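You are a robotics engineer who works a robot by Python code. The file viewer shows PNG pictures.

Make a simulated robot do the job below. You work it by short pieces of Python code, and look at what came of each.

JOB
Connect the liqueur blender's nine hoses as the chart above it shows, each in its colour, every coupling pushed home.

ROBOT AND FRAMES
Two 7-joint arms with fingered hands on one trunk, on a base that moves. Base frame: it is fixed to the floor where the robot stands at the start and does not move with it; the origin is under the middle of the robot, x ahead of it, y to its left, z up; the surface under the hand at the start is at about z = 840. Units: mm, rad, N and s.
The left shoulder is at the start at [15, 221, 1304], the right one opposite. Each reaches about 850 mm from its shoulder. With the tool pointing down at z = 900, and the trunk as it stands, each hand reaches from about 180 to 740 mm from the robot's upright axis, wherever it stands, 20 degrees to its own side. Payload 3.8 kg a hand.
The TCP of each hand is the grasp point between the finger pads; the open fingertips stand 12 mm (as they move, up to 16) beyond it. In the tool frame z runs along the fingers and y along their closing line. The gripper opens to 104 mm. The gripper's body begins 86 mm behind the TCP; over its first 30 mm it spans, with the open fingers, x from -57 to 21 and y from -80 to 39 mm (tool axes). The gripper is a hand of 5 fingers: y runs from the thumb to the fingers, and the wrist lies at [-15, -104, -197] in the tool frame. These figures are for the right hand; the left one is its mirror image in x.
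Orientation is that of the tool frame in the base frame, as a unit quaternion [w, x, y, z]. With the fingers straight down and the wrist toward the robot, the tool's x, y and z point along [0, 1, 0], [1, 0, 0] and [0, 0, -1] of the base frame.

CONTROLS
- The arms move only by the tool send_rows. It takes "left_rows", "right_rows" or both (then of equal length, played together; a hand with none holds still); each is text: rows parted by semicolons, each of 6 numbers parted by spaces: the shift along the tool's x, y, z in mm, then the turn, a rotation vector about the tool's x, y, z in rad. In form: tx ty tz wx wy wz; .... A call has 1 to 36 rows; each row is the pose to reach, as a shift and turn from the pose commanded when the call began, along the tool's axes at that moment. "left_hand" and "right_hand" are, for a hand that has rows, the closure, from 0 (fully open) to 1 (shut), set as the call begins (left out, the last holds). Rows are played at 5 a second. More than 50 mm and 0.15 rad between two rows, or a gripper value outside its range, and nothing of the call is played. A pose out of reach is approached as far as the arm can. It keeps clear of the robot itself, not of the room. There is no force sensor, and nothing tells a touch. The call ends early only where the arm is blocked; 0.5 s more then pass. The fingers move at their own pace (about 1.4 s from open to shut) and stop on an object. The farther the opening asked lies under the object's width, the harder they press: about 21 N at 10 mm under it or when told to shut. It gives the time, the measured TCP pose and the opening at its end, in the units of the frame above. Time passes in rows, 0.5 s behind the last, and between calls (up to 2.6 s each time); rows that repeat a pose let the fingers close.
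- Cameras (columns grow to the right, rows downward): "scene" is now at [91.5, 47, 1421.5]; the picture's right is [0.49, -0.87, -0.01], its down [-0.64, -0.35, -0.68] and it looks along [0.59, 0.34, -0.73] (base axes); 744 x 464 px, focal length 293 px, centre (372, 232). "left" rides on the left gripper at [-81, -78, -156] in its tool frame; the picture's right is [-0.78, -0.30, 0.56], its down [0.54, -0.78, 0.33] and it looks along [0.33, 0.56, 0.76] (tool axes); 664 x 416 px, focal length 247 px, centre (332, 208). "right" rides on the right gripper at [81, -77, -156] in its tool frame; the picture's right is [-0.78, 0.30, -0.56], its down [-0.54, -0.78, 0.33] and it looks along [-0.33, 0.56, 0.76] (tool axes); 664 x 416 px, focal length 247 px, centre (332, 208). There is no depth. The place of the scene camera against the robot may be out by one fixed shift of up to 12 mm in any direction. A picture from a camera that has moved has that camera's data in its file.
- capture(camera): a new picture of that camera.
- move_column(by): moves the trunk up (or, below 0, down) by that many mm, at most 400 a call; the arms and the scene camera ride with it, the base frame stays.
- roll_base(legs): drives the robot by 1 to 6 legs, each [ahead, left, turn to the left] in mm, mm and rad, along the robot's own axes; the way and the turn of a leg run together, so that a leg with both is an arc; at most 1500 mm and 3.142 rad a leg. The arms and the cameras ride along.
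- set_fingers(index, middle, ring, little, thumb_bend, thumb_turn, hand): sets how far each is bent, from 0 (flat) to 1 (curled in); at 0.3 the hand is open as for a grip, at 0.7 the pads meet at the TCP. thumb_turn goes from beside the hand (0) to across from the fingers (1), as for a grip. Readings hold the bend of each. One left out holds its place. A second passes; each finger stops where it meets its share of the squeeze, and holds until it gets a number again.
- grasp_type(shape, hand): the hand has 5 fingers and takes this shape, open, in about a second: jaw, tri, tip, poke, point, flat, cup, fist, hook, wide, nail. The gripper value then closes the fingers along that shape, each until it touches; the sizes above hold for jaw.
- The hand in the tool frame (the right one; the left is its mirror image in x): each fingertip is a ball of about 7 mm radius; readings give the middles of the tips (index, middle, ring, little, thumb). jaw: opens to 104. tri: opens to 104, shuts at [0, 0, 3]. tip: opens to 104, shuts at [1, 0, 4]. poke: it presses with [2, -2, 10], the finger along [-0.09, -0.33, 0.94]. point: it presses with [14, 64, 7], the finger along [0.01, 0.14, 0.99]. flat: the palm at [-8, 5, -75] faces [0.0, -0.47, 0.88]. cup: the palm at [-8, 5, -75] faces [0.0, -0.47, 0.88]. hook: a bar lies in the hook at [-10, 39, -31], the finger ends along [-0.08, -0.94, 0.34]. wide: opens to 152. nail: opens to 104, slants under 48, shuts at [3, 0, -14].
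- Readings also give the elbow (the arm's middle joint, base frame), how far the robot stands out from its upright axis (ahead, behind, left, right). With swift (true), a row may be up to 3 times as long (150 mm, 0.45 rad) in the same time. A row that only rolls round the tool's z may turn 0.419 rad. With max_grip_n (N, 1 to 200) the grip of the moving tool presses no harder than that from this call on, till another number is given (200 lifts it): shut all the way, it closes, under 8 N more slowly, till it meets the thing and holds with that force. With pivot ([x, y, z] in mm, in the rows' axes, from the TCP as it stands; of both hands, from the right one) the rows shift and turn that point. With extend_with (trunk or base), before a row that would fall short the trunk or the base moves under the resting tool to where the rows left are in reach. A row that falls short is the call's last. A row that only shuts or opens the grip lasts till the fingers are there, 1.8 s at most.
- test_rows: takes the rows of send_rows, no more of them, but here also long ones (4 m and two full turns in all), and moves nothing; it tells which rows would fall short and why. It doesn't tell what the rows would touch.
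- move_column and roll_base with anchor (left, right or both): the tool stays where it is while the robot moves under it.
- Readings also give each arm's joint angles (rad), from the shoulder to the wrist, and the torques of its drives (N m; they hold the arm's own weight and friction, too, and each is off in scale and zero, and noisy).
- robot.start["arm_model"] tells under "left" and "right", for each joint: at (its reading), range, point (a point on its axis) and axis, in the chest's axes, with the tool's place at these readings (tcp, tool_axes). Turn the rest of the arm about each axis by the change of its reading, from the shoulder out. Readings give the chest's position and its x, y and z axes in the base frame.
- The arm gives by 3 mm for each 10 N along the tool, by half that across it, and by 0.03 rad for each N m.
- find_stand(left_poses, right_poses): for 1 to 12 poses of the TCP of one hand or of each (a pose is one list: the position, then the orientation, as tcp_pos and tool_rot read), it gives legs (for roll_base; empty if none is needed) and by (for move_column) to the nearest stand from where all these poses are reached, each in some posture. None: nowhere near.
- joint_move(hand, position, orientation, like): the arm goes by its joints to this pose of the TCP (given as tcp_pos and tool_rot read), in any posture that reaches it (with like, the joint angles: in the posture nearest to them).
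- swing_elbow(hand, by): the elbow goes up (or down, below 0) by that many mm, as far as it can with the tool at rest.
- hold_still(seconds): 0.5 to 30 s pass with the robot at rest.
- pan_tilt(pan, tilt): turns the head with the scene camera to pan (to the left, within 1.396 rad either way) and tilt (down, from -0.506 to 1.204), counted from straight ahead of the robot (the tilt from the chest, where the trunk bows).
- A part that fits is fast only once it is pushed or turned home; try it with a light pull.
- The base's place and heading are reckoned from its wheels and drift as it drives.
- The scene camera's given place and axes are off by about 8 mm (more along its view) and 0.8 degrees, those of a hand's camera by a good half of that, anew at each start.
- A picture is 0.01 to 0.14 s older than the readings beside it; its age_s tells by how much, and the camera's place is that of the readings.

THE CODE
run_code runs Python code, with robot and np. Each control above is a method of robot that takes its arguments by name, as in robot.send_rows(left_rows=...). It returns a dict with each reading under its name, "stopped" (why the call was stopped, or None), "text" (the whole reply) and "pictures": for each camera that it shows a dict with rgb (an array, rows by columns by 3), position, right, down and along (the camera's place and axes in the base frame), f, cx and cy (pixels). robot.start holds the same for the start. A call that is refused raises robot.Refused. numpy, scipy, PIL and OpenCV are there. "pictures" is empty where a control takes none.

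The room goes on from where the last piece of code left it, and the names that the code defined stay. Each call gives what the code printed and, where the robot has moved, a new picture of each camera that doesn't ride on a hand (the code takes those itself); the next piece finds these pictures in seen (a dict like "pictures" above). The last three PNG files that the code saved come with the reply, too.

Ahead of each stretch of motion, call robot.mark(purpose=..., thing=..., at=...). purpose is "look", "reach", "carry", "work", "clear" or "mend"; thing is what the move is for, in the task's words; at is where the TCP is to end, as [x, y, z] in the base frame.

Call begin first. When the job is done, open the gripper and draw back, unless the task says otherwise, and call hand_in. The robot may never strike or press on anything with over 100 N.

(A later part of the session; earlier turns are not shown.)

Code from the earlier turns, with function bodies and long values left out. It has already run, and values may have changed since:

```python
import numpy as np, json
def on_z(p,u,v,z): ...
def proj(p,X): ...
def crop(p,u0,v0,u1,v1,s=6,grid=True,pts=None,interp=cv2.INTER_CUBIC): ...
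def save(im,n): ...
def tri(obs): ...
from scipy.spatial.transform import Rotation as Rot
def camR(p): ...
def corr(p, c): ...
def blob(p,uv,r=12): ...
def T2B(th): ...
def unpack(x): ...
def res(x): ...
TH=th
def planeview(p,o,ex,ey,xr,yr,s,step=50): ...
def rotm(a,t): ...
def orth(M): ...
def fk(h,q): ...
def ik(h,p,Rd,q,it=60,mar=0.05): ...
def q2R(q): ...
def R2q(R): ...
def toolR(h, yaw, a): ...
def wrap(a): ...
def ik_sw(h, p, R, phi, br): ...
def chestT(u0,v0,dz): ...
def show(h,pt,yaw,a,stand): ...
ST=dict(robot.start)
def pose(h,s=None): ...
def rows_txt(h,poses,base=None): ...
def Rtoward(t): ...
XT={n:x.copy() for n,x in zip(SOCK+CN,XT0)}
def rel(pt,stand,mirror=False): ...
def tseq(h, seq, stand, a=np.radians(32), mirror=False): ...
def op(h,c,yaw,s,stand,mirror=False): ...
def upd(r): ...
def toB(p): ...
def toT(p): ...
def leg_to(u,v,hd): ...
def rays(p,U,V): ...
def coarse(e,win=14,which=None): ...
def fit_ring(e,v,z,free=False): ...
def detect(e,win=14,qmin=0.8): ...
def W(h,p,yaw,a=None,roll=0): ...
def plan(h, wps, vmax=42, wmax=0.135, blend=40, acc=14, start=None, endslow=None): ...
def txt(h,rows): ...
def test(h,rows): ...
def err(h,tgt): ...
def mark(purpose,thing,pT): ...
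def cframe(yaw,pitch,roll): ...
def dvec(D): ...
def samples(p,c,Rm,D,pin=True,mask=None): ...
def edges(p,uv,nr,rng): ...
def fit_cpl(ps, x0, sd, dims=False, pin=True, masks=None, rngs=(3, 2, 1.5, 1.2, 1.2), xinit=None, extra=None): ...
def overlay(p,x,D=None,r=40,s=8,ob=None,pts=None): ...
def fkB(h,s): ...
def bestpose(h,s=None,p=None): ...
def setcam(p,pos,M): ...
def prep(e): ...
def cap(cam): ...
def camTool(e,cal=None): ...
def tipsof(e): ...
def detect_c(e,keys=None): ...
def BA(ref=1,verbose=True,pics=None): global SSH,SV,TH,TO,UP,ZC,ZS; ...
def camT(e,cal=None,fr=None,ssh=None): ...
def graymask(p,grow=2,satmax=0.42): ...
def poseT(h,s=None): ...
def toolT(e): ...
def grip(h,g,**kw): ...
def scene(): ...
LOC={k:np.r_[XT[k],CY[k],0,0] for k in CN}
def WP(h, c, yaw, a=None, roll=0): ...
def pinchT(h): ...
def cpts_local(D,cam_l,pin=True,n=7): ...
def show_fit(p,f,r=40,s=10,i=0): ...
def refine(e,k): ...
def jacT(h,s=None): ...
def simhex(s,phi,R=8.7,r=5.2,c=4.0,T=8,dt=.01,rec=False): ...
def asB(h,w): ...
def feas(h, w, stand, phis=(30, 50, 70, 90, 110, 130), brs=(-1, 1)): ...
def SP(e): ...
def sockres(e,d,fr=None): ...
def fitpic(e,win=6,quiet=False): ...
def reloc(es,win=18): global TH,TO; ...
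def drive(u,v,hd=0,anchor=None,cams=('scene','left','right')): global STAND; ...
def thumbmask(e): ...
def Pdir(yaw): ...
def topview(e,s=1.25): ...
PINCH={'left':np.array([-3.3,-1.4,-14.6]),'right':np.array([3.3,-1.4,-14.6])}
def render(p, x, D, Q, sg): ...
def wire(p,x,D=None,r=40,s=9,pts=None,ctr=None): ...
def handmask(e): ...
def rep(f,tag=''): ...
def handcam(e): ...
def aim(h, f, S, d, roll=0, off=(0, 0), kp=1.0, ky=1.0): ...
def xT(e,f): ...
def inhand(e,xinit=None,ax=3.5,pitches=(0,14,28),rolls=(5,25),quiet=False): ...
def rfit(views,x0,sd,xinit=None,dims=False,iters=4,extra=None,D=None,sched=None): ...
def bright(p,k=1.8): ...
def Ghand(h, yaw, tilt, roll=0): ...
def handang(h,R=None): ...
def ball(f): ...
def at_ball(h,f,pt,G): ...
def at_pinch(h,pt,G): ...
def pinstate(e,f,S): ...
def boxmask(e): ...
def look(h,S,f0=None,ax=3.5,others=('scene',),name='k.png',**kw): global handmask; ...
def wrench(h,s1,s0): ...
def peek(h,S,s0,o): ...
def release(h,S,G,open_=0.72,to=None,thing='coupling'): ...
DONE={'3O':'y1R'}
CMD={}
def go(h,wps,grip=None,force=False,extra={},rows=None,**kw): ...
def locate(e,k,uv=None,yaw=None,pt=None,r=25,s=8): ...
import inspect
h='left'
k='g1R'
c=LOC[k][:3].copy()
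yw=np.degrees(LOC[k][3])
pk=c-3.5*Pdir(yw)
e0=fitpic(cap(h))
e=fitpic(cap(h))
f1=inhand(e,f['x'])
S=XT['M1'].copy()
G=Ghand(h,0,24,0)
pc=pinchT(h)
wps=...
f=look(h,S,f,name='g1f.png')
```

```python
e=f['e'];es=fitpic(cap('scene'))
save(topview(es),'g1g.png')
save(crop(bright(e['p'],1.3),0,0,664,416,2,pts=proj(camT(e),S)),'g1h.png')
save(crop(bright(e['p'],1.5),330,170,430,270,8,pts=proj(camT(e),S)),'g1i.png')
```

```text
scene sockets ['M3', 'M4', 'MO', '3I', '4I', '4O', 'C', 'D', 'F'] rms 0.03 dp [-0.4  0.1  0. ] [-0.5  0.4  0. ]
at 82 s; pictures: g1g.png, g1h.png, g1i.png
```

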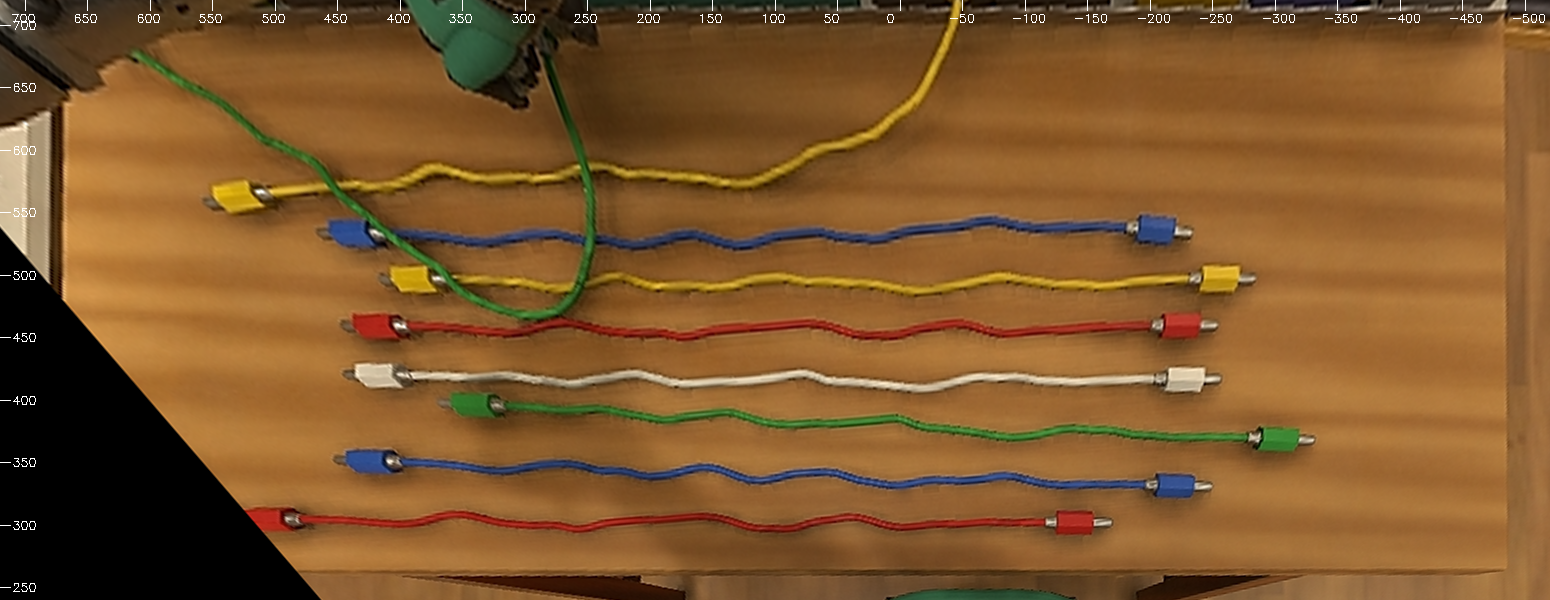

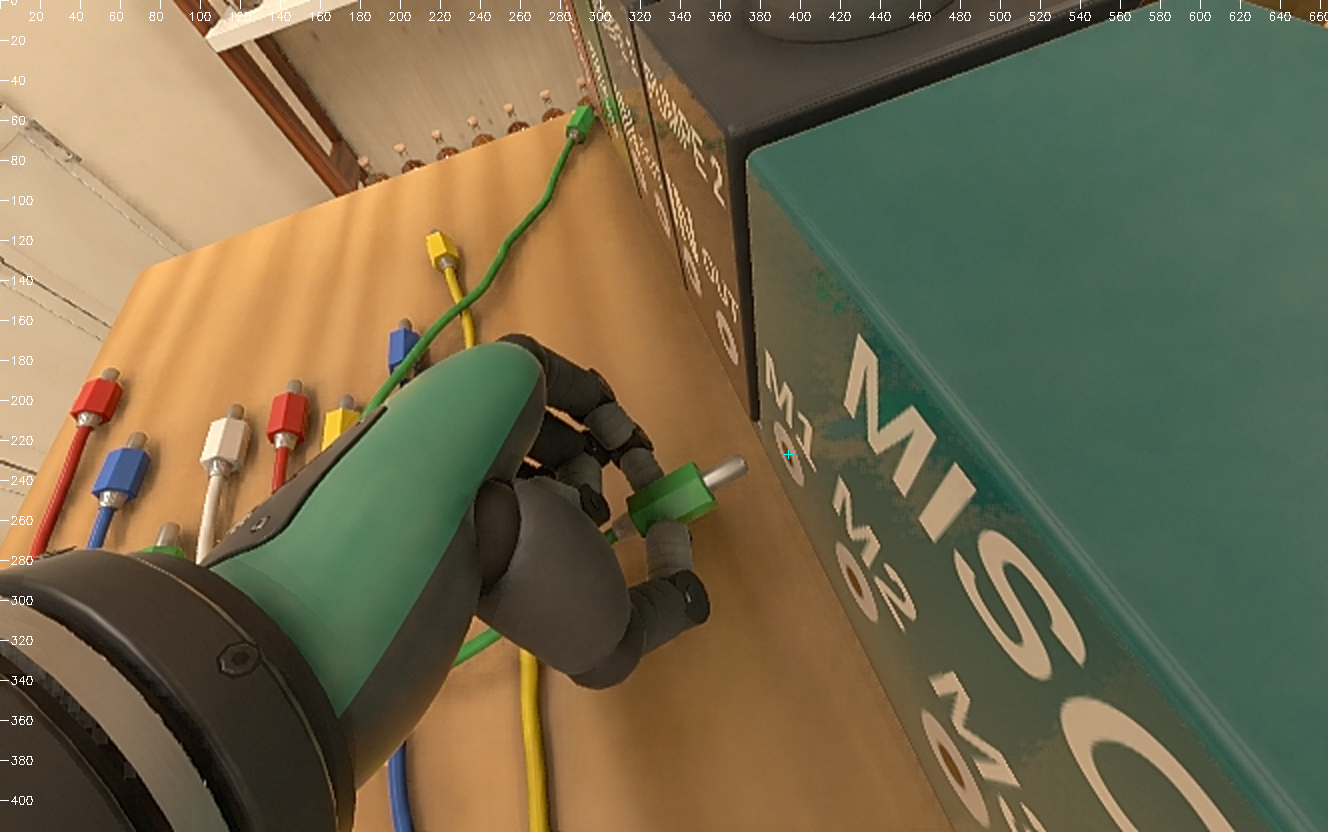

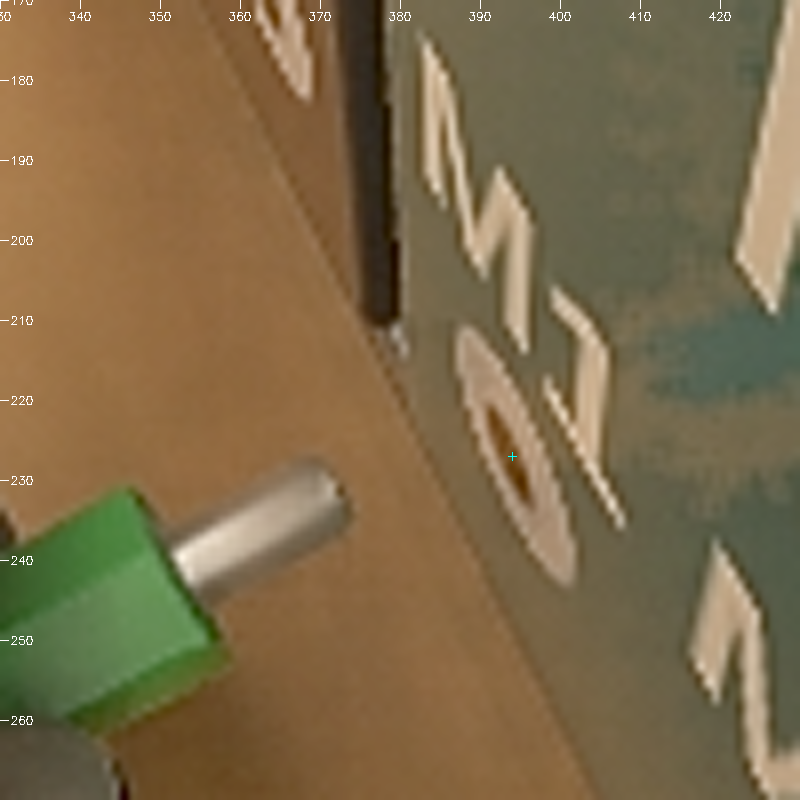

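```python
s0=dict(ST)
mark('work','green hose coupling',S+[-20,0,0])
G=Ghand(h,-4,23,0)
go(h,[at_ball(h,f,S+[-9,0,0],G),at_ball(h,f,S+[0.5,0,0],G)],vmax=5,acc=3,blend=4)
e=fitpic(cap(h));pinstate(e,f,S);print(wrench(h,ST,s0),ST['left_fingertips'][0],ST['left_fingertips'][4])
save(np.concatenate([crop(bright(e['p'],1.5),310,200,390,280,8,pts=proj(camT(e),S)),wire(bright(camT(e),1.5),xT(e,f),None,40,8)],1),'g1j.png')
```

```text
left 5 rows; err [-0.6 -0.2  1.8] [-0.17 -0.06  0.17] sum [-2.1 -0.1  3. ] width 7.5 q [ 1.35  0.84 -1.58  1.56  0.64 -1.52  2.49] elbow [ 322.  351. 1134.]
  no sockets
  tip-socket [ 3.3 -0.1  1.3] pin yaw,pitch [ 0.5 10.3] pinch-socket [-32.8  -0.5  -1.7] hand [-3.9 23.1  0.2]
[ 3.5 -0.2  0. ] [-3.2, 11.1, -12.7] [-4.5, -15.4, -15.6]
at 84 s; pictures: scene, g1j.png
```

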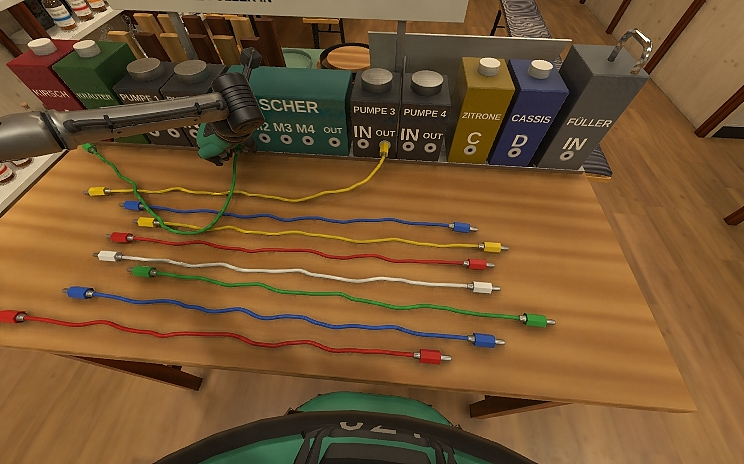

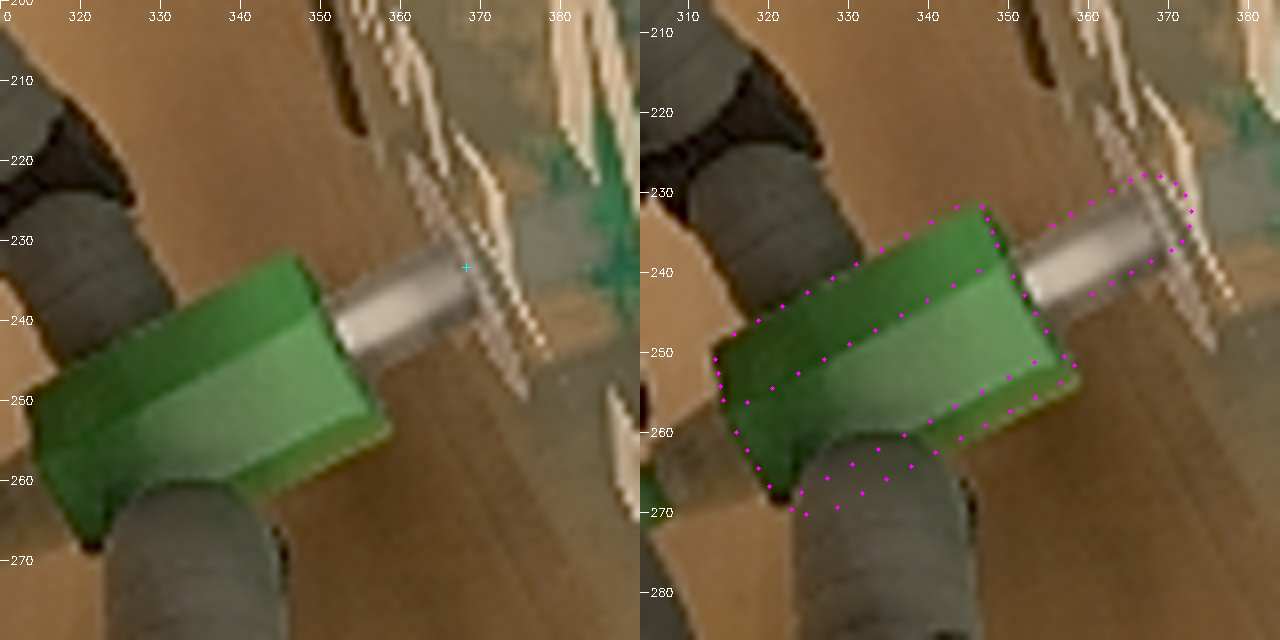

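```python
def pushrows(h,f,S,yaw,roll,t0,t1,t2,over=6.5,dz=-0.5):
    # tip is in the hole: level (t1) while advancing, push home, end leaning t2 to see
    rows=[at_ball(h,f,S+[d,0,dz],Ghand(h,yaw,t,roll)) for d,t in((2.5,(t0+t1)/2),(5.5,t1),(9,t1),(12.5,t1),(12.5+over*.5,t1),(12.5+over*.85,t1))]
    pc=rows[-1][0]+rows[-1][1]@PINCH[h]
    rows+=[at_pinch(h,pc+[over*.15,0,0],Ghand(h,yaw,t,roll)) for t in ((t1+t2)/2,t2)]
    return rows
go(h,None,rows=pushrows(h,f,S,-4,0,23,15,27),grip=1.0,extra=dict(max_grip_n=200))
def peek2(h,S,s0,name):
    e=cap(h);print('pinch-socket',(pinchT(h)-S).round(1),'force',wrench(h,ST,s0),'w',ST[h+'_width'],ST[h+'_fingertips'][0],ST[h+'_fingertips'][4])
    u0=290 if h=='left' else 294
    save(crop(bright(e['p'],1.5),u0,205,u0+90,295,9,pts=proj(camT(e),S)),name);return e
e=peek2(h,S,s0,'g1k.png')
```

```text
left 8 rows; err [-7.4  1.4  0.8] [-0.07  0.37  0.46] sum [-9.5  1.3  3.8] width 8.0 q [ 1.32  0.83 -1.56  1.52  0.58 -1.48  2.52] elbow [ 324.  348. 1130.]
pinch-socket [-20.6   0.6   1.9] force [21.7  0.3 -2.5] w 8.0 [-3.2, 11.1, -12.7] [-1.2, -15.0, -16.4]
at 86 s; pictures: scene, g1k.png
```

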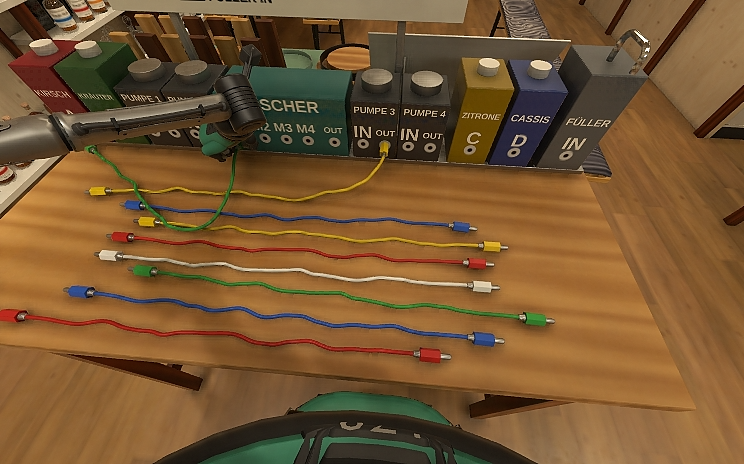

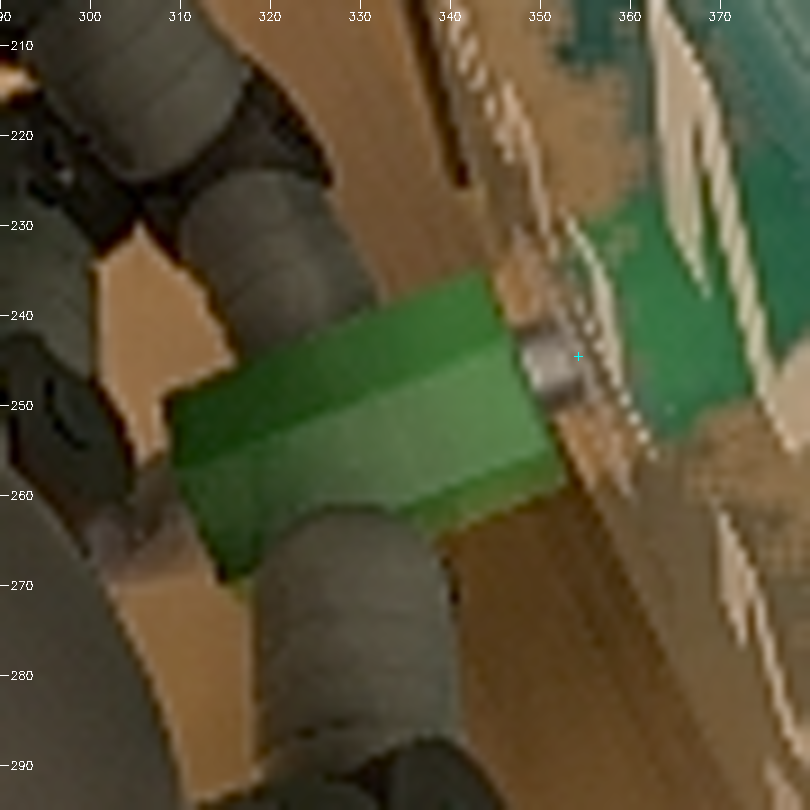

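```python
pc=pinchT(h);G=Ghand(h,-2,28,0)
go(h,None,rows=[at_pinch(h,pc+[d,0,-0.5],G) for d in (3,6,8)])
e=peek2(h,S,s0,'g1l.png')
```

```text
left 3 rows; err [-3.   0.1 -0.7] [ 0.29 -0.17 -0.43] sum [-12.5   1.4   3.1] width 8.2 q [ 1.32  0.8  -1.56  1.5   0.56 -1.48  2.55] elbow [ 328.  343. 1125.]
pinch-socket [-15.5   0.3   0.7] force [25.5  2.5 -3.3] w 8.2 [-3.2, 11.1, -12.7] [-0.2, -13.6, -15.6]
at 87 s; pictures: scene, g1l.png
```

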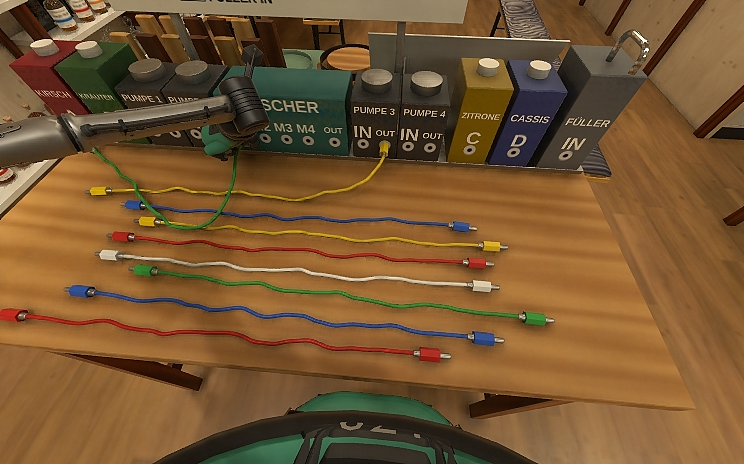

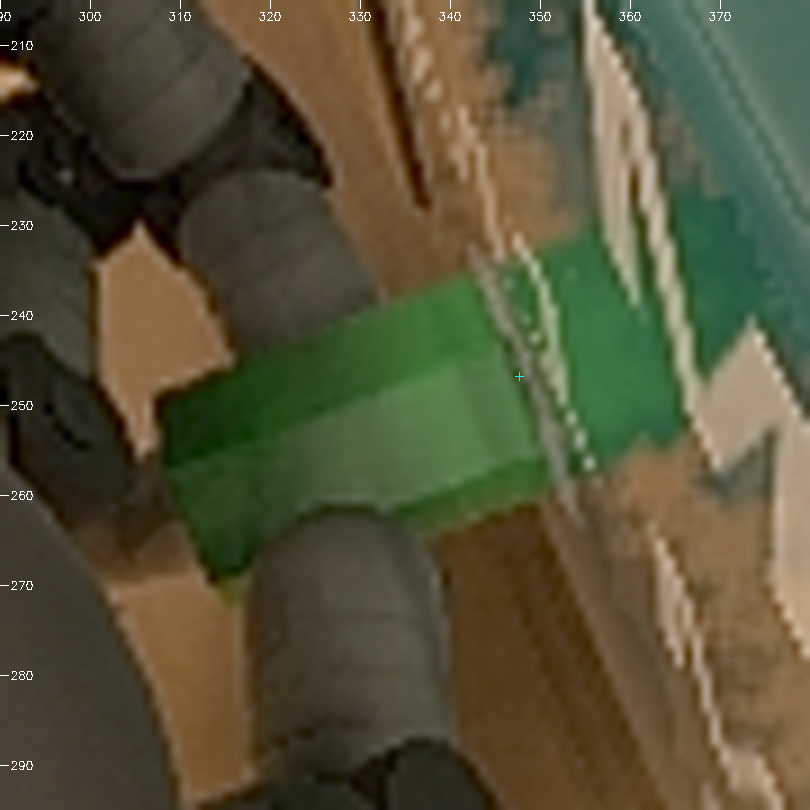

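```python
DONE['M1']='g1R'
def release2(h,S,G,C0,open_=0.72,to=None,thing='coupling',up=(-12,0,28),back=(-55,0,65)):
    # C0: tracking sum before the push; unload the arm while the fingers open
    pc=pinchT(h);d=CMD[h]-C0;end=(to[-1][0]+to[-1][1]@PINCH[h]) if to else pc+back;mark('clear',thing,end)
    rows=[at_pinch(h,pc+[x,0,0]-d*w,G) for x,w in((0,.35),(-1.5,0.05),(-3,0),(-4,0))]
    rows+=plan(h,[at_pinch(h,pc+up,G),at_pinch(h,pc+back,G)]+(to or []),start=rows[-1],vmax=36,acc=9,blend=15)
    rows=[(p+d,R) for p,R in rows]
    go(h,None,rows=rows,grip=open_);return d
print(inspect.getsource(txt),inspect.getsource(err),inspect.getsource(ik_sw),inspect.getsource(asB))
print({k:[np.round(j['range'],2) for j in robot.start['arm_model'][k]['joints']] if 'joints' in robot.start['arm_model'][k] else robot.start['arm_model'][k] for k in ['left']})
release2(h,S,G,np.array([-2.1,-0.1,3.]),to=[at_pinch(h,[520,300,1010],Ghand(h,0,35,0))],thing='green hose coupling')
es=fitpic(cap('scene'));save(topview(es),'g1m.png')
q=proj(camT(es),S-[10,0,0]);save(crop(bright(es['p'],1.3),q[0]-30,q[1]-30,q[0]+30,q[1]+30,10),'g1n.png')
```

```text
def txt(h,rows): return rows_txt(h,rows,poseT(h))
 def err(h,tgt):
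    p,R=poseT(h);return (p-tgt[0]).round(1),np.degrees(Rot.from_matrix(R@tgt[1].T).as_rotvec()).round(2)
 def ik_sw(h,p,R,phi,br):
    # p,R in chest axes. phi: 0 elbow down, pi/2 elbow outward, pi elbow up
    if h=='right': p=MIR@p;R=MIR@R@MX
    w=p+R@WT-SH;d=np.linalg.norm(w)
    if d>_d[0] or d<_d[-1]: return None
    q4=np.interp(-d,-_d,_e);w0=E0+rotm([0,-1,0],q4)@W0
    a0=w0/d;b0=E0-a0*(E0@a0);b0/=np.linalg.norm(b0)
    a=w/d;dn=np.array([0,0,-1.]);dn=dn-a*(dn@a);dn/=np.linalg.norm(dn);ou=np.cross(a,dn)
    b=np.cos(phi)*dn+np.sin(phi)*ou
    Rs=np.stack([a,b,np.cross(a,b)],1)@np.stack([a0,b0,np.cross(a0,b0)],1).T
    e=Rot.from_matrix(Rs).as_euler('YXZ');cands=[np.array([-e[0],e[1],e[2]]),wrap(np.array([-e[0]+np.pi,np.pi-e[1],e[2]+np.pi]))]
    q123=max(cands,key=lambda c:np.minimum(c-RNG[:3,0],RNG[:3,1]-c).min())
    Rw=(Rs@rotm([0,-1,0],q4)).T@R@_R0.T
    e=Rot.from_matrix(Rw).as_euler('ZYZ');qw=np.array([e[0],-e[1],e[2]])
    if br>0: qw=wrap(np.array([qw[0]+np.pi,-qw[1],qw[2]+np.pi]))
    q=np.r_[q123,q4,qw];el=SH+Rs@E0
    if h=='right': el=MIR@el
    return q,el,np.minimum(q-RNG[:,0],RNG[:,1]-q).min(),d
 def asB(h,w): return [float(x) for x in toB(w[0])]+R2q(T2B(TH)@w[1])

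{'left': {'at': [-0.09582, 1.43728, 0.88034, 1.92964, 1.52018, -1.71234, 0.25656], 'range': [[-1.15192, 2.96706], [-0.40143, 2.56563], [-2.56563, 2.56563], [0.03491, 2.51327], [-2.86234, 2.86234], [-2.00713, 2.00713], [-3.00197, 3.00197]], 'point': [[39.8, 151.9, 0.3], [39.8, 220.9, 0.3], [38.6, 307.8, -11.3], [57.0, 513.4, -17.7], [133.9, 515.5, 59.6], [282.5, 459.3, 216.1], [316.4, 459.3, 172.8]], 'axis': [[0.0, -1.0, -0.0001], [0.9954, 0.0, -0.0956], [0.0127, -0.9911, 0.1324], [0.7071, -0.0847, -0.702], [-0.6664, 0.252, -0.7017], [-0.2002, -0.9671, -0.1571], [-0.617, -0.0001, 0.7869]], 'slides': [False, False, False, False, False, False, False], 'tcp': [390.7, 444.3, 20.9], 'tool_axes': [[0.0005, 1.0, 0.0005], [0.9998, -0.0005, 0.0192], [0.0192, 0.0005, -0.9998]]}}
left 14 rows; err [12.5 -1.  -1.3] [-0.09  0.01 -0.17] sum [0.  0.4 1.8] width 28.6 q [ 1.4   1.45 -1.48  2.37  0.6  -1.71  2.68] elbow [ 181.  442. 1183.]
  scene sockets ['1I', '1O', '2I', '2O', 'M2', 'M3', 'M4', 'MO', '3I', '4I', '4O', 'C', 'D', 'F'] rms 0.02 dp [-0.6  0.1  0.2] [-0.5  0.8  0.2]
at 90 s; pictures: scene, g1m.png, g1n.png
```

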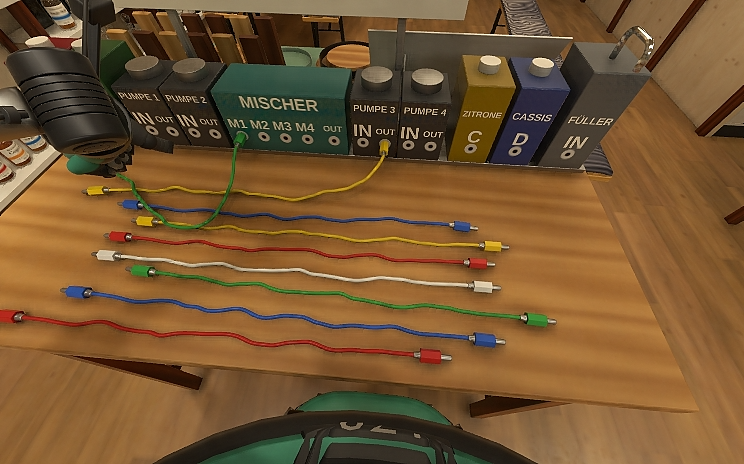

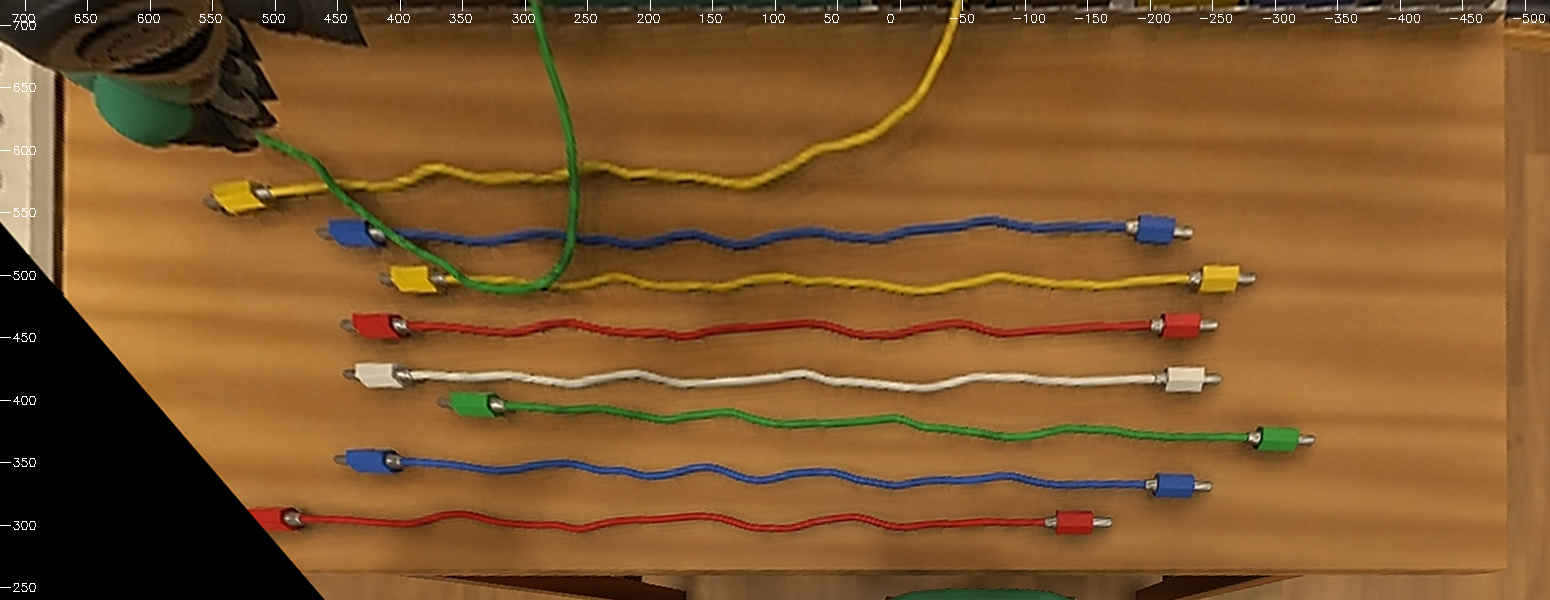

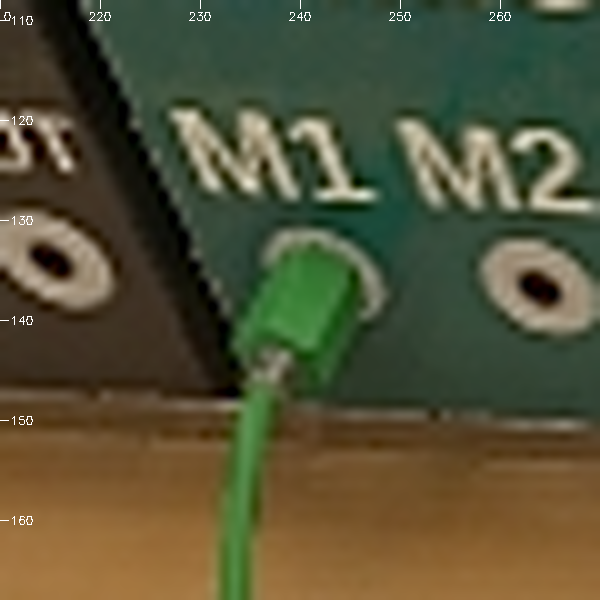

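```python
h='right';k='b1R';TILT=np.radians(22)
im1=locate(es,k,r=20,s=12)
c=LOC[k][:3].copy();yw=np.degrees(LOC[k][3]);pk=c-3.5*Pdir(yw)
mark('reach','blue hose coupling',pk)
upd(robot.grasp_type(shape='nail',hand='right'));print(ST['right_shape'],ST['right_width'],ST['right_fingertips'])
wps=[WP(h,[600,-130,1140],20,np.radians(10)),WP(h,[535,-180,1010],-55,np.radians(18)),WP(h,pk+[-3,3,70],yw+4,TILT,-1),WP(h,pk+[0,0,28],yw,TILT,-1)]
rows=plan(h,wps,vmax=44,wmax=.14,blend=40);print(len(rows),test(h,rows))
for r_ in rows[::3]:print((r_[0]+r_[1]@[-15,-104,-197]).round(),(r_[0]+r_[1]@[81,-77,-156]).round())
```

```text
b1R [ 533.2 -202.1  849.1] yaw -95.1 moved [ 2.4 -1.9] rms [15.9]
nail 103.4 [[-0.2, 57.6, 3.2], [-9.2, -3.6, -46.3], [-24.8, -6.7, -53.0], [-36.6, -9.0, -57.6], [0.3, -57.7, 1.8]]
27 (False, 'right hand would fall short: row 25, 26, 27 (row 25: joint 7 at its end (1 is at the shoulder); short by 9.0 mm and 2.164 rad; another posture of the arm reaches the last pose; with extend_with the robot looks for a place from which the rows are in reach)')
[ 572.  -91. 1424.] [ 602.    4. 1383.]
[ 553.  -72. 1397.] [ 610.    9. 1357.]
[ 542.  -51. 1362.] [ 627.    0. 1322.]
[ 546.  -40. 1328.] [ 645.  -27. 1287.]
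[ 564.  -41. 1288.] [ 660.  -67. 1247.]
[ 586.  -57. 1247.] [ 664. -120. 1206.]
[ 604.  -90. 1206.] [ 650. -179. 1166.]
[ 625. -134. 1153.] [ 631. -233. 1113.]
[ 638. -181. 1087.] [ 607. -276. 1047.]
at 91 s; pictures: scene
```

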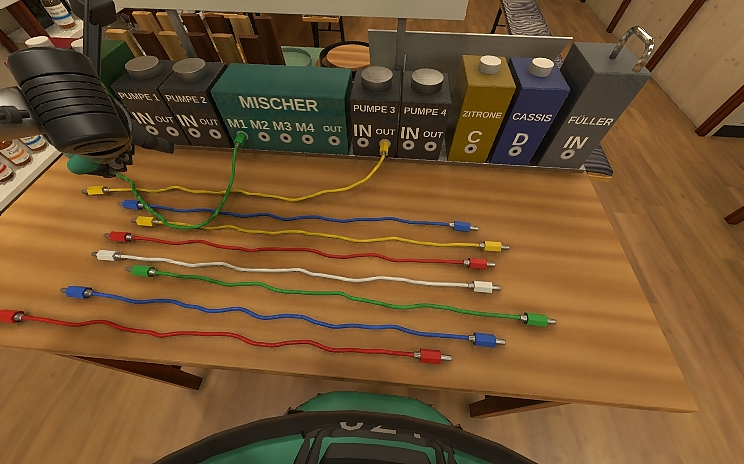

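```python
def chestT():
    return toT(ST['chest_pos'] if 'chest_pos' in ST else ST[[k for k in ST if 'chest' in k][0]])
print([ (k,ST[k]) for k in ST if 'chest' in k or 'trunk' in k or 'column' in k])
def standnow():
    x,y,hd=ST['robot x, y, heading'];p=toT([x,y,0]);return (p[0],p[1],np.degrees(hd-TH),1203)
def posts(h,w,stand=None,br=1,phis=(40,60,80,100,120,140)):
    stand=stand or standnow();dz=1304-stand[3];bow=0.019+dz*0.00066;A=T2B(np.radians(stand[2]))@rotm([0,1,0],bow);cp=np.array([stand[0],stand[1],0])+T2B(np.radians(stand[2]))@[-22+0.19*dz,0,stand[3]]
    for ph in phis:
        r=ik_sw(h,A.T@(w[0]-cp),A.T@w[1],np.radians(ph),br)
        print('  ',ph,None if r is None else (r[0].round(2),'m%.2f'%r[2],'d%d'%r[3],(A@r[1]+cp).round()))
for t in(15,22):
    print(t);posts('right',WP(h,pk,yw,np.radians(t),-1))
    wps=[WP(h,[600,-130,1140],20,np.radians(10)),WP(h,[535,-180,1010],-55,np.radians(t-3)),WP(h,pk+[-3,3,70],yw+4,np.radians(t),-1),WP(h,pk+[0,0,0],yw,np.radians(t),-1)]
    rows=plan(h,wps,vmax=44,wmax=.14,blend=40);print(len(rows),test(h,rows))
```

```text
[('trunk travel left (down, up)', [-275.0, 182.0]), ('chest position', [93.6, -42.2, 1202.2]), ('chest axes', [[0.9595, 0.2672, -0.0896], [-0.2683, 0.9633, -0.0001], [0.0862, 0.0241, 0.996]])]
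15
   40 (array([ 0.91,  0.22, -0.73,  1.11, -2.05,  2.2 ,  0.77]), 'm-0.20', 'd557', array([ 346., -334., 1019.]))
   60 (array([ 1.06,  0.34, -1.07,  1.11, -1.72,  2.04,  0.83]), 'm-0.03', 'd557', array([ 362., -363., 1053.]))
   80 (array([ 1.26,  0.4 , -1.43,  1.11, -1.41,  1.86,  0.83]), 'm0.14', 'd557', array([ 379., -377., 1096.]))
   100 (array([ 1.47,  0.39, -1.8 ,  1.11, -1.12,  1.7 ,  0.78]), 'm0.31', 'd557', array([ 394., -375., 1142.]))
   120 (array([ 1.66,  0.32, -2.16,  1.11, -0.82,  1.55,  0.68]), 'm0.41', 'd557', array([ 404., -357., 1185.]))
   140 (array([ 1.81,  0.18, -2.49,  1.11, -0.51,  1.45,  0.54]), 'm0.08', 'd557', array([ 410., -325., 1220.]))
27 (False, 'right hand would fall short: row 24, 25, 26, 27 (row 24: joint 7 at its end (1 is at the shoulder); short by 9.0 mm and 2.199 rad; another posture of the arm reaches the last pose; with extend_with the robot looks for a place from which the rows are in reach)')
22
   40 (array([ 0.91,  0.22, -0.73,  1.11, -2.05,  2.2 ,  0.77]), 'm-0.20', 'd558', array([ 346., -334., 1019.]))
   60 (array([ 1.06,  0.34, -1.07,  1.11, -1.72,  2.04,  0.83]), 'm-0.03', 'd558', array([ 362., -363., 1053.]))
   80 (array([ 1.26,  0.4 , -1.43,  1.11, -1.42,  1.86,  0.83]), 'm0.14', 'd558', array([ 379., -377., 1096.]))
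   100 (array([ 1.47,  0.39, -1.8 ,  1.11, -1.12,  1.7 ,  0.78]), 'm0.31', 'd558', array([ 394., -375., 1142.]))
   120 (array([ 1.66,  0.31, -2.16,  1.11, -0.83,  1.56,  0.68]), 'm0.41', 'd558', array([ 404., -357., 1185.]))
   140 (array([ 1.81,  0.18, -2.49,  1.11, -0.51,  1.45,  0.54]), 'm0.08', 'd558', array([ 410., -325., 1220.]))
27 (False, 'right hand would fall short: row 24, 25, 26, 27 (row 24: joint 7 at its end (1 is at the shoulder); short by 9.0 mm and 2.199 rad; another posture of the arm reaches the last pose; with extend_with the robot looks for a place from which the rows are in reach)')
at 91 s; pictures: scene
```

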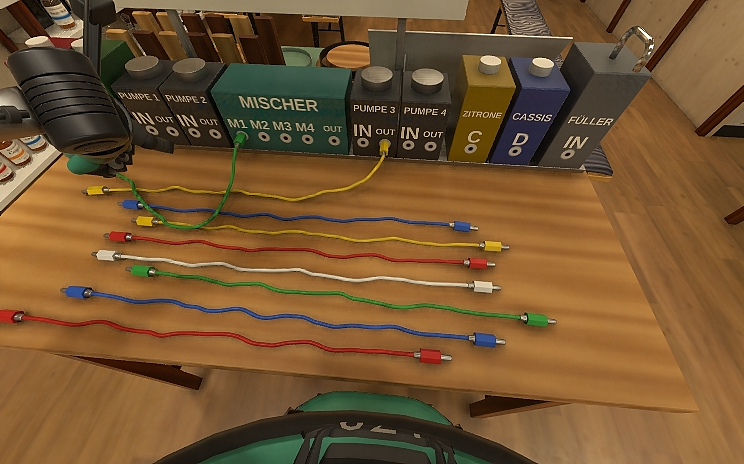

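```python
def rows_txt(h,rows,base):
    p0,R0_=base;out=[];wp=np.zeros(3)
    for p,R in rows:
        t=R0_.T@(p-p0);w=Rot.from_matrix(R0_.T@R).as_rotvec();n=np.linalg.norm(w)
        if n>1:
            w2=w*(1-2*np.pi/n)
            if np.linalg.norm(w2-wp)<np.linalg.norm(w-wp):w=w2
        wp=w;out.append('%.2f %.2f %.2f %.4f %.4f %.4f'%(*t,*w))
    return ';'.join(out)
TILT=22
wps=[WP(h,[600,-130,1140],20,10),WP(h,[535,-180,1010],-55,18),WP(h,pk+[-3,3,70],yw+4,TILT,-1),WP(h,pk+[0,0,28],yw,TILT,-1)]
rows=plan(h,wps,vmax=44,wmax=.135,blend=40);print(len(rows),test(h,rows))
for r_ in rows[::3]:print((r_[0]+r_[1]@[-15,-104,-197]).round(),(r_[0]+r_[1]@[81,-77,-156]).round())
posts('right',rows[-1])
for w in [WP(h,[505,-430,885],-90,22),at_pinch(h,XT['4O']+[-10,0,0],Ghand(h,0,24,0)),at_pinch(h,XT['C']+[-10,0,0],Ghand(h,0,24,0))]:print();posts('right',w)
for w in [WP('left',[530,205,849],90,22),at_pinch('left',XT['M4']+[-10,0,0],Ghand('left',0,24,0)),at_pinch('left',XT['3I']+[-10,0,0],Ghand('left',0,24,18))]:print();posts('left',w)
```

```text
28 (True, 'every row is in reach')
[ 572.  -92. 1424.] [ 602.    4. 1384.]
[ 547.  -80. 1396.] [ 605.    4. 1359.]
[ 527.  -64. 1360.] [ 613.   -7. 1330.]
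[ 519.  -52. 1326.] [ 621.  -32. 1301.]
[ 524.  -39. 1285.] [ 628.  -60. 1265.]
[ 541.  -35. 1243.] [ 630.  -94. 1227.]
[ 564.  -46. 1202.] [ 624. -134. 1191.]
[ 593.  -69. 1154.] [ 615. -174. 1147.]
[ 631. -103. 1093.] [ 611. -209. 1090.]
[ 646. -123. 1038.] [ 610. -225. 1036.]
   40 (array([ 0.99,  0.07, -0.8 ,  0.97, -2.28,  2.38,  0.9 ]), 'm-0.37', 'd576', array([ 362., -289., 1036.]))
   60 (array([ 1.13,  0.17, -1.12,  0.97, -1.9 ,  2.25,  1.  ]), 'm-0.24', 'd576', array([ 379., -313., 1065.]))
   80 (array([ 1.3 ,  0.22, -1.46,  0.97, -1.57,  2.09,  1.03]), 'm-0.09', 'd576', array([ 393., -324., 1102.]))
   100 (array([ 1.48,  0.2 , -1.8 ,  0.97, -1.27,  1.94,  1.01]), 'm0.06', 'd576', array([ 405., -321., 1141.]))
   120 (array([ 1.64,  0.14, -2.13,  0.97, -0.97,  1.8 ,  0.94]), 'm0.20', 'd576', array([ 411., -306., 1178.]))
   140 (array([ 1.77,  0.03, -2.45,  0.97, -0.68,  1.69,  0.83]), 'm0.12', 'd576', array([ 412., -279., 1209.]))

   40 (array([ 0.71,  0.52, -0.47,  1.39, -2.64,  2.5 ,  0.32]), 'm-0.49', 'd515', array([ 291., -423., 1003.]))
   60 (array([ 0.88,  0.71, -0.82,  1.39, -2.18,  2.36,  0.56]), 'm-0.35', 'd515', array([ 301., -462., 1048.]))
   80 (array([ 1.16,  0.82, -1.28,  1.39, -1.83,  2.16,  0.68]), 'm-0.16', 'd515', array([ 315., -484., 1103.]))
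   100 (array([ 1.51,  0.83, -1.8 ,  1.39, -1.53,  1.96,  0.7 ]), 'm0.05', 'd515', array([ 333., -486., 1161.]))
   120 (array([ 1.8 ,  0.73, -2.26,  1.39, -1.27,  1.75,  0.66]), 'm0.26', 'd515', array([ 352., -467., 1215.]))
   140 (array([-1.15,  2.6 ,  0.51,  1.39, -0.99,  1.56,  0.57]), 'm-0.03', 'd515', array([ 370., -429., 1259.]))

   40 (array([ 0.97, -0.03, -0.89,  1.06,  3.02,  1.85, -0.82]), 'm-0.16', 'd565', array([ 356., -257., 1030.]))
   60 (array([ 1.13,  0.06, -1.19,  1.06, -2.91,  1.84, -0.65]), 'm-0.04', 'd565', array([ 378., -280., 1062.]))
   80 (array([ 1.31,  0.1 , -1.5 ,  1.06, -2.56,  1.78, -0.49]), 'm0.23', 'd565', array([ 396., -290., 1103.]))
   100 (array([ 1.5 ,  0.08, -1.82,  1.06, -2.23,  1.67, -0.37]), 'm0.34', 'd565', array([ 408., -286., 1146.]))
   120 (array([ 1.67,  0.01, -2.12,  1.06, -1.92,  1.52, -0.29]), 'm0.41', 'd565', array([ 412., -268., 1188.]))
   140 (array([ 1.81, -0.11, -2.41,  1.06, -1.62,  1.36, -0.25]), 'm0.16', 'd565', array([ 408., -239., 1223.]))

   40 (array([ 0.88,  0.17, -0.81,  1.27,  3.02,  1.84, -0.92]), 'm-0.16', 'd534', array([ 341., -317., 1010.]))
   60 (array([ 1.06,  0.29, -1.12,  1.27, -2.92,  1.83, -0.72]), 'm-0.06', 'd534', array([ 364., -348., 1050.]))
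   80 (array([ 1.28,  0.35, -1.46,  1.27, -2.59,  1.76, -0.53]), 'm0.25', 'd534', array([ 385., -363., 1099.]))
   100 (array([ 1.51,  0.34, -1.82,  1.27, -2.28,  1.63, -0.38]), 'm0.38', 'd534', array([ 400., -359., 1152.]))
   120 (array([ 1.72,  0.25, -2.15,  1.27, -1.99,  1.47, -0.28]), 'm0.42', 'd534', array([ 408., -338., 1203.]))
   140 (array([ 1.89,  0.1 , -2.45,  1.27, -1.71,  1.28, -0.22]), 'm0.11', 'd534', array([ 409., -301., 1245.]))

   40 (array([ 0.81,  0.35, -0.64,  1.19, -2.54,  2.4 ,  0.52]), 'm-0.39', 'd546', array([ 325.,  235., 1005.]))
   60 (array([ 0.97,  0.49, -0.99,  1.19, -2.13,  2.26,  0.69]), 'm-0.26', 'd546', array([ 340.,  267., 1042.]))
   80 (array([ 1.19,  0.57, -1.38,  1.19, -1.78,  2.09,  0.78]), 'm-0.09', 'd546', array([ 358.,  284., 1088.]))
   100 (array([ 1.44,  0.56, -1.8 ,  1.19, -1.48,  1.91,  0.79]), 'm0.10', 'd546', array([ 376.,  283., 1136.]))
   120 (array([ 1.65,  0.48, -2.19,  1.19, -1.19,  1.73,  0.75]), 'm0.28', 'd546', array([ 392.,  265., 1182.]))
   140 (array([ 1.81,  0.33, -2.53,  1.19, -0.9 ,  1.57,  0.65]), 'm0.03', 'd546', array([ 403.,  231., 1219.]))

   40 (array([ 0.85,  0.23, -0.77,  1.33,  3.03,  1.83, -0.95]), 'm-0.16', 'd525', array([ 336.,  199., 1005.]))
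   60 (array([ 1.04,  0.37, -1.09,  1.33, -2.92,  1.82, -0.74]), 'm-0.06', 'd525', array([ 358.,  233., 1047.]))
   80 (array([ 1.27,  0.44, -1.45,  1.33, -2.59,  1.75, -0.55]), 'm0.26', 'd525', array([ 379.,  249., 1099.]))
   100 (array([ 1.52,  0.42, -1.82,  1.33, -2.29,  1.62, -0.39]), 'm0.39', 'd525', array([ 396.,  245., 1154.]))
   120 (array([ 1.74,  0.33, -2.17,  1.33, -2.01,  1.45, -0.28]), 'm0.40', 'd525', array([ 406.,  223., 1207.]))
   140 (array([ 1.91,  0.17, -2.47,  1.33, -1.74,  1.25, -0.22]), 'm0.09', 'd525', array([ 408.,  185., 1250.]))

   40 (array([ 0.94,  0.1 , -0.83,  1.24, -2.99,  1.77, -0.73]), 'm-0.12', 'd539', array([ 355.,  158., 1022.]))
   60 (array([ 1.12,  0.21, -1.14,  1.24, -2.66,  1.71, -0.54]), 'm0.20', 'd539', array([ 377.,  188., 1061.]))
   80 (array([ 1.33,  0.27, -1.47,  1.24, -2.36,  1.6 , -0.39]), 'm0.41', 'd539', array([ 396.,  202., 1110.]))
   100 (array([ 1.55,  0.26, -1.8 ,  1.24, -2.07,  1.44, -0.27]), 'm0.56', 'd539', array([ 408.,  199., 1162.]))
   120 (array([ 1.75,  0.18, -2.12,  1.24, -1.79,  1.26, -0.2 ]), 'm0.44', 'd539', array([ 413.,  178., 1212.]))
   140 (array([ 1.92,  0.04, -2.42,  1.24, -1.51,  1.07, -0.19]), 'm0.15', 'd539', array([ 409.,  144., 1254.]))
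at 91 s; pictures: scene
```

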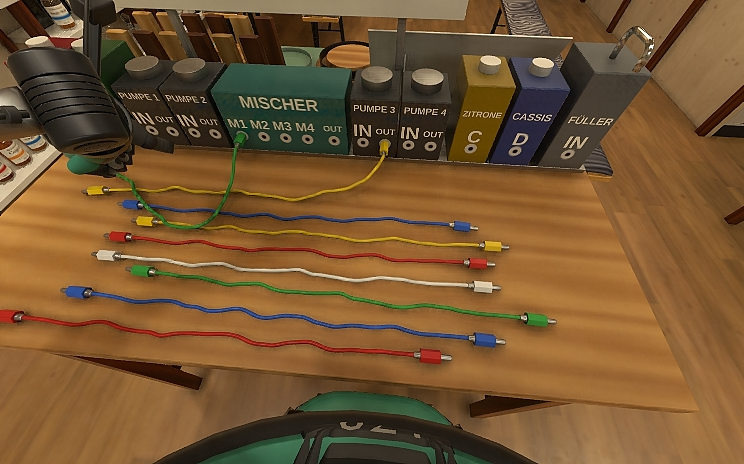

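```python
go(h,None,rows=rows,grip=0.72,extra=dict(max_grip_n=5))
e=fitpic(cap(h));print(pinchT(h),handang(h),ST['right_fingertips'])
im2=locate(e,k,r=40,s=6)
save(np.concatenate([im1,im2],1),'b1a.png');save(crop(bright(e['p'],1.2),0,0,664,416,2),'b1b.png')
el=cap('left');save(crop(bright(el['p'],1.2),0,0,664,416,2),'b1c.png')
```

```text
right 28 rows; err [ 1.5  0.1 -0.1] [-0.21  0.05 -0.1 ] sum [ 1.5  0.1 -0.1] width 29.1 q [ 1.65  0.13 -2.16  0.96 -0.95  1.8   0.92] elbow [ 411. -303. 1183.]
  no sockets
[ 534.9421834  -198.47650438  877.19296506] [-95.2087969   22.19072197  -1.09482048] [[1.5, 22.0, -13.5], [-9.2, -3.8, -47.4], [-24.5, -8.5, -55.4], [-36.3, -7.6, -62.4], [2.7, -22.4, -14.9]]
b1R [ 533.6 -202.9  849.1] yaw -96.1 moved [ 0.4 -0.9] rms [12.2]
at 97 s; pictures: scene, b1a.png, b1b.png, b1c.png
```

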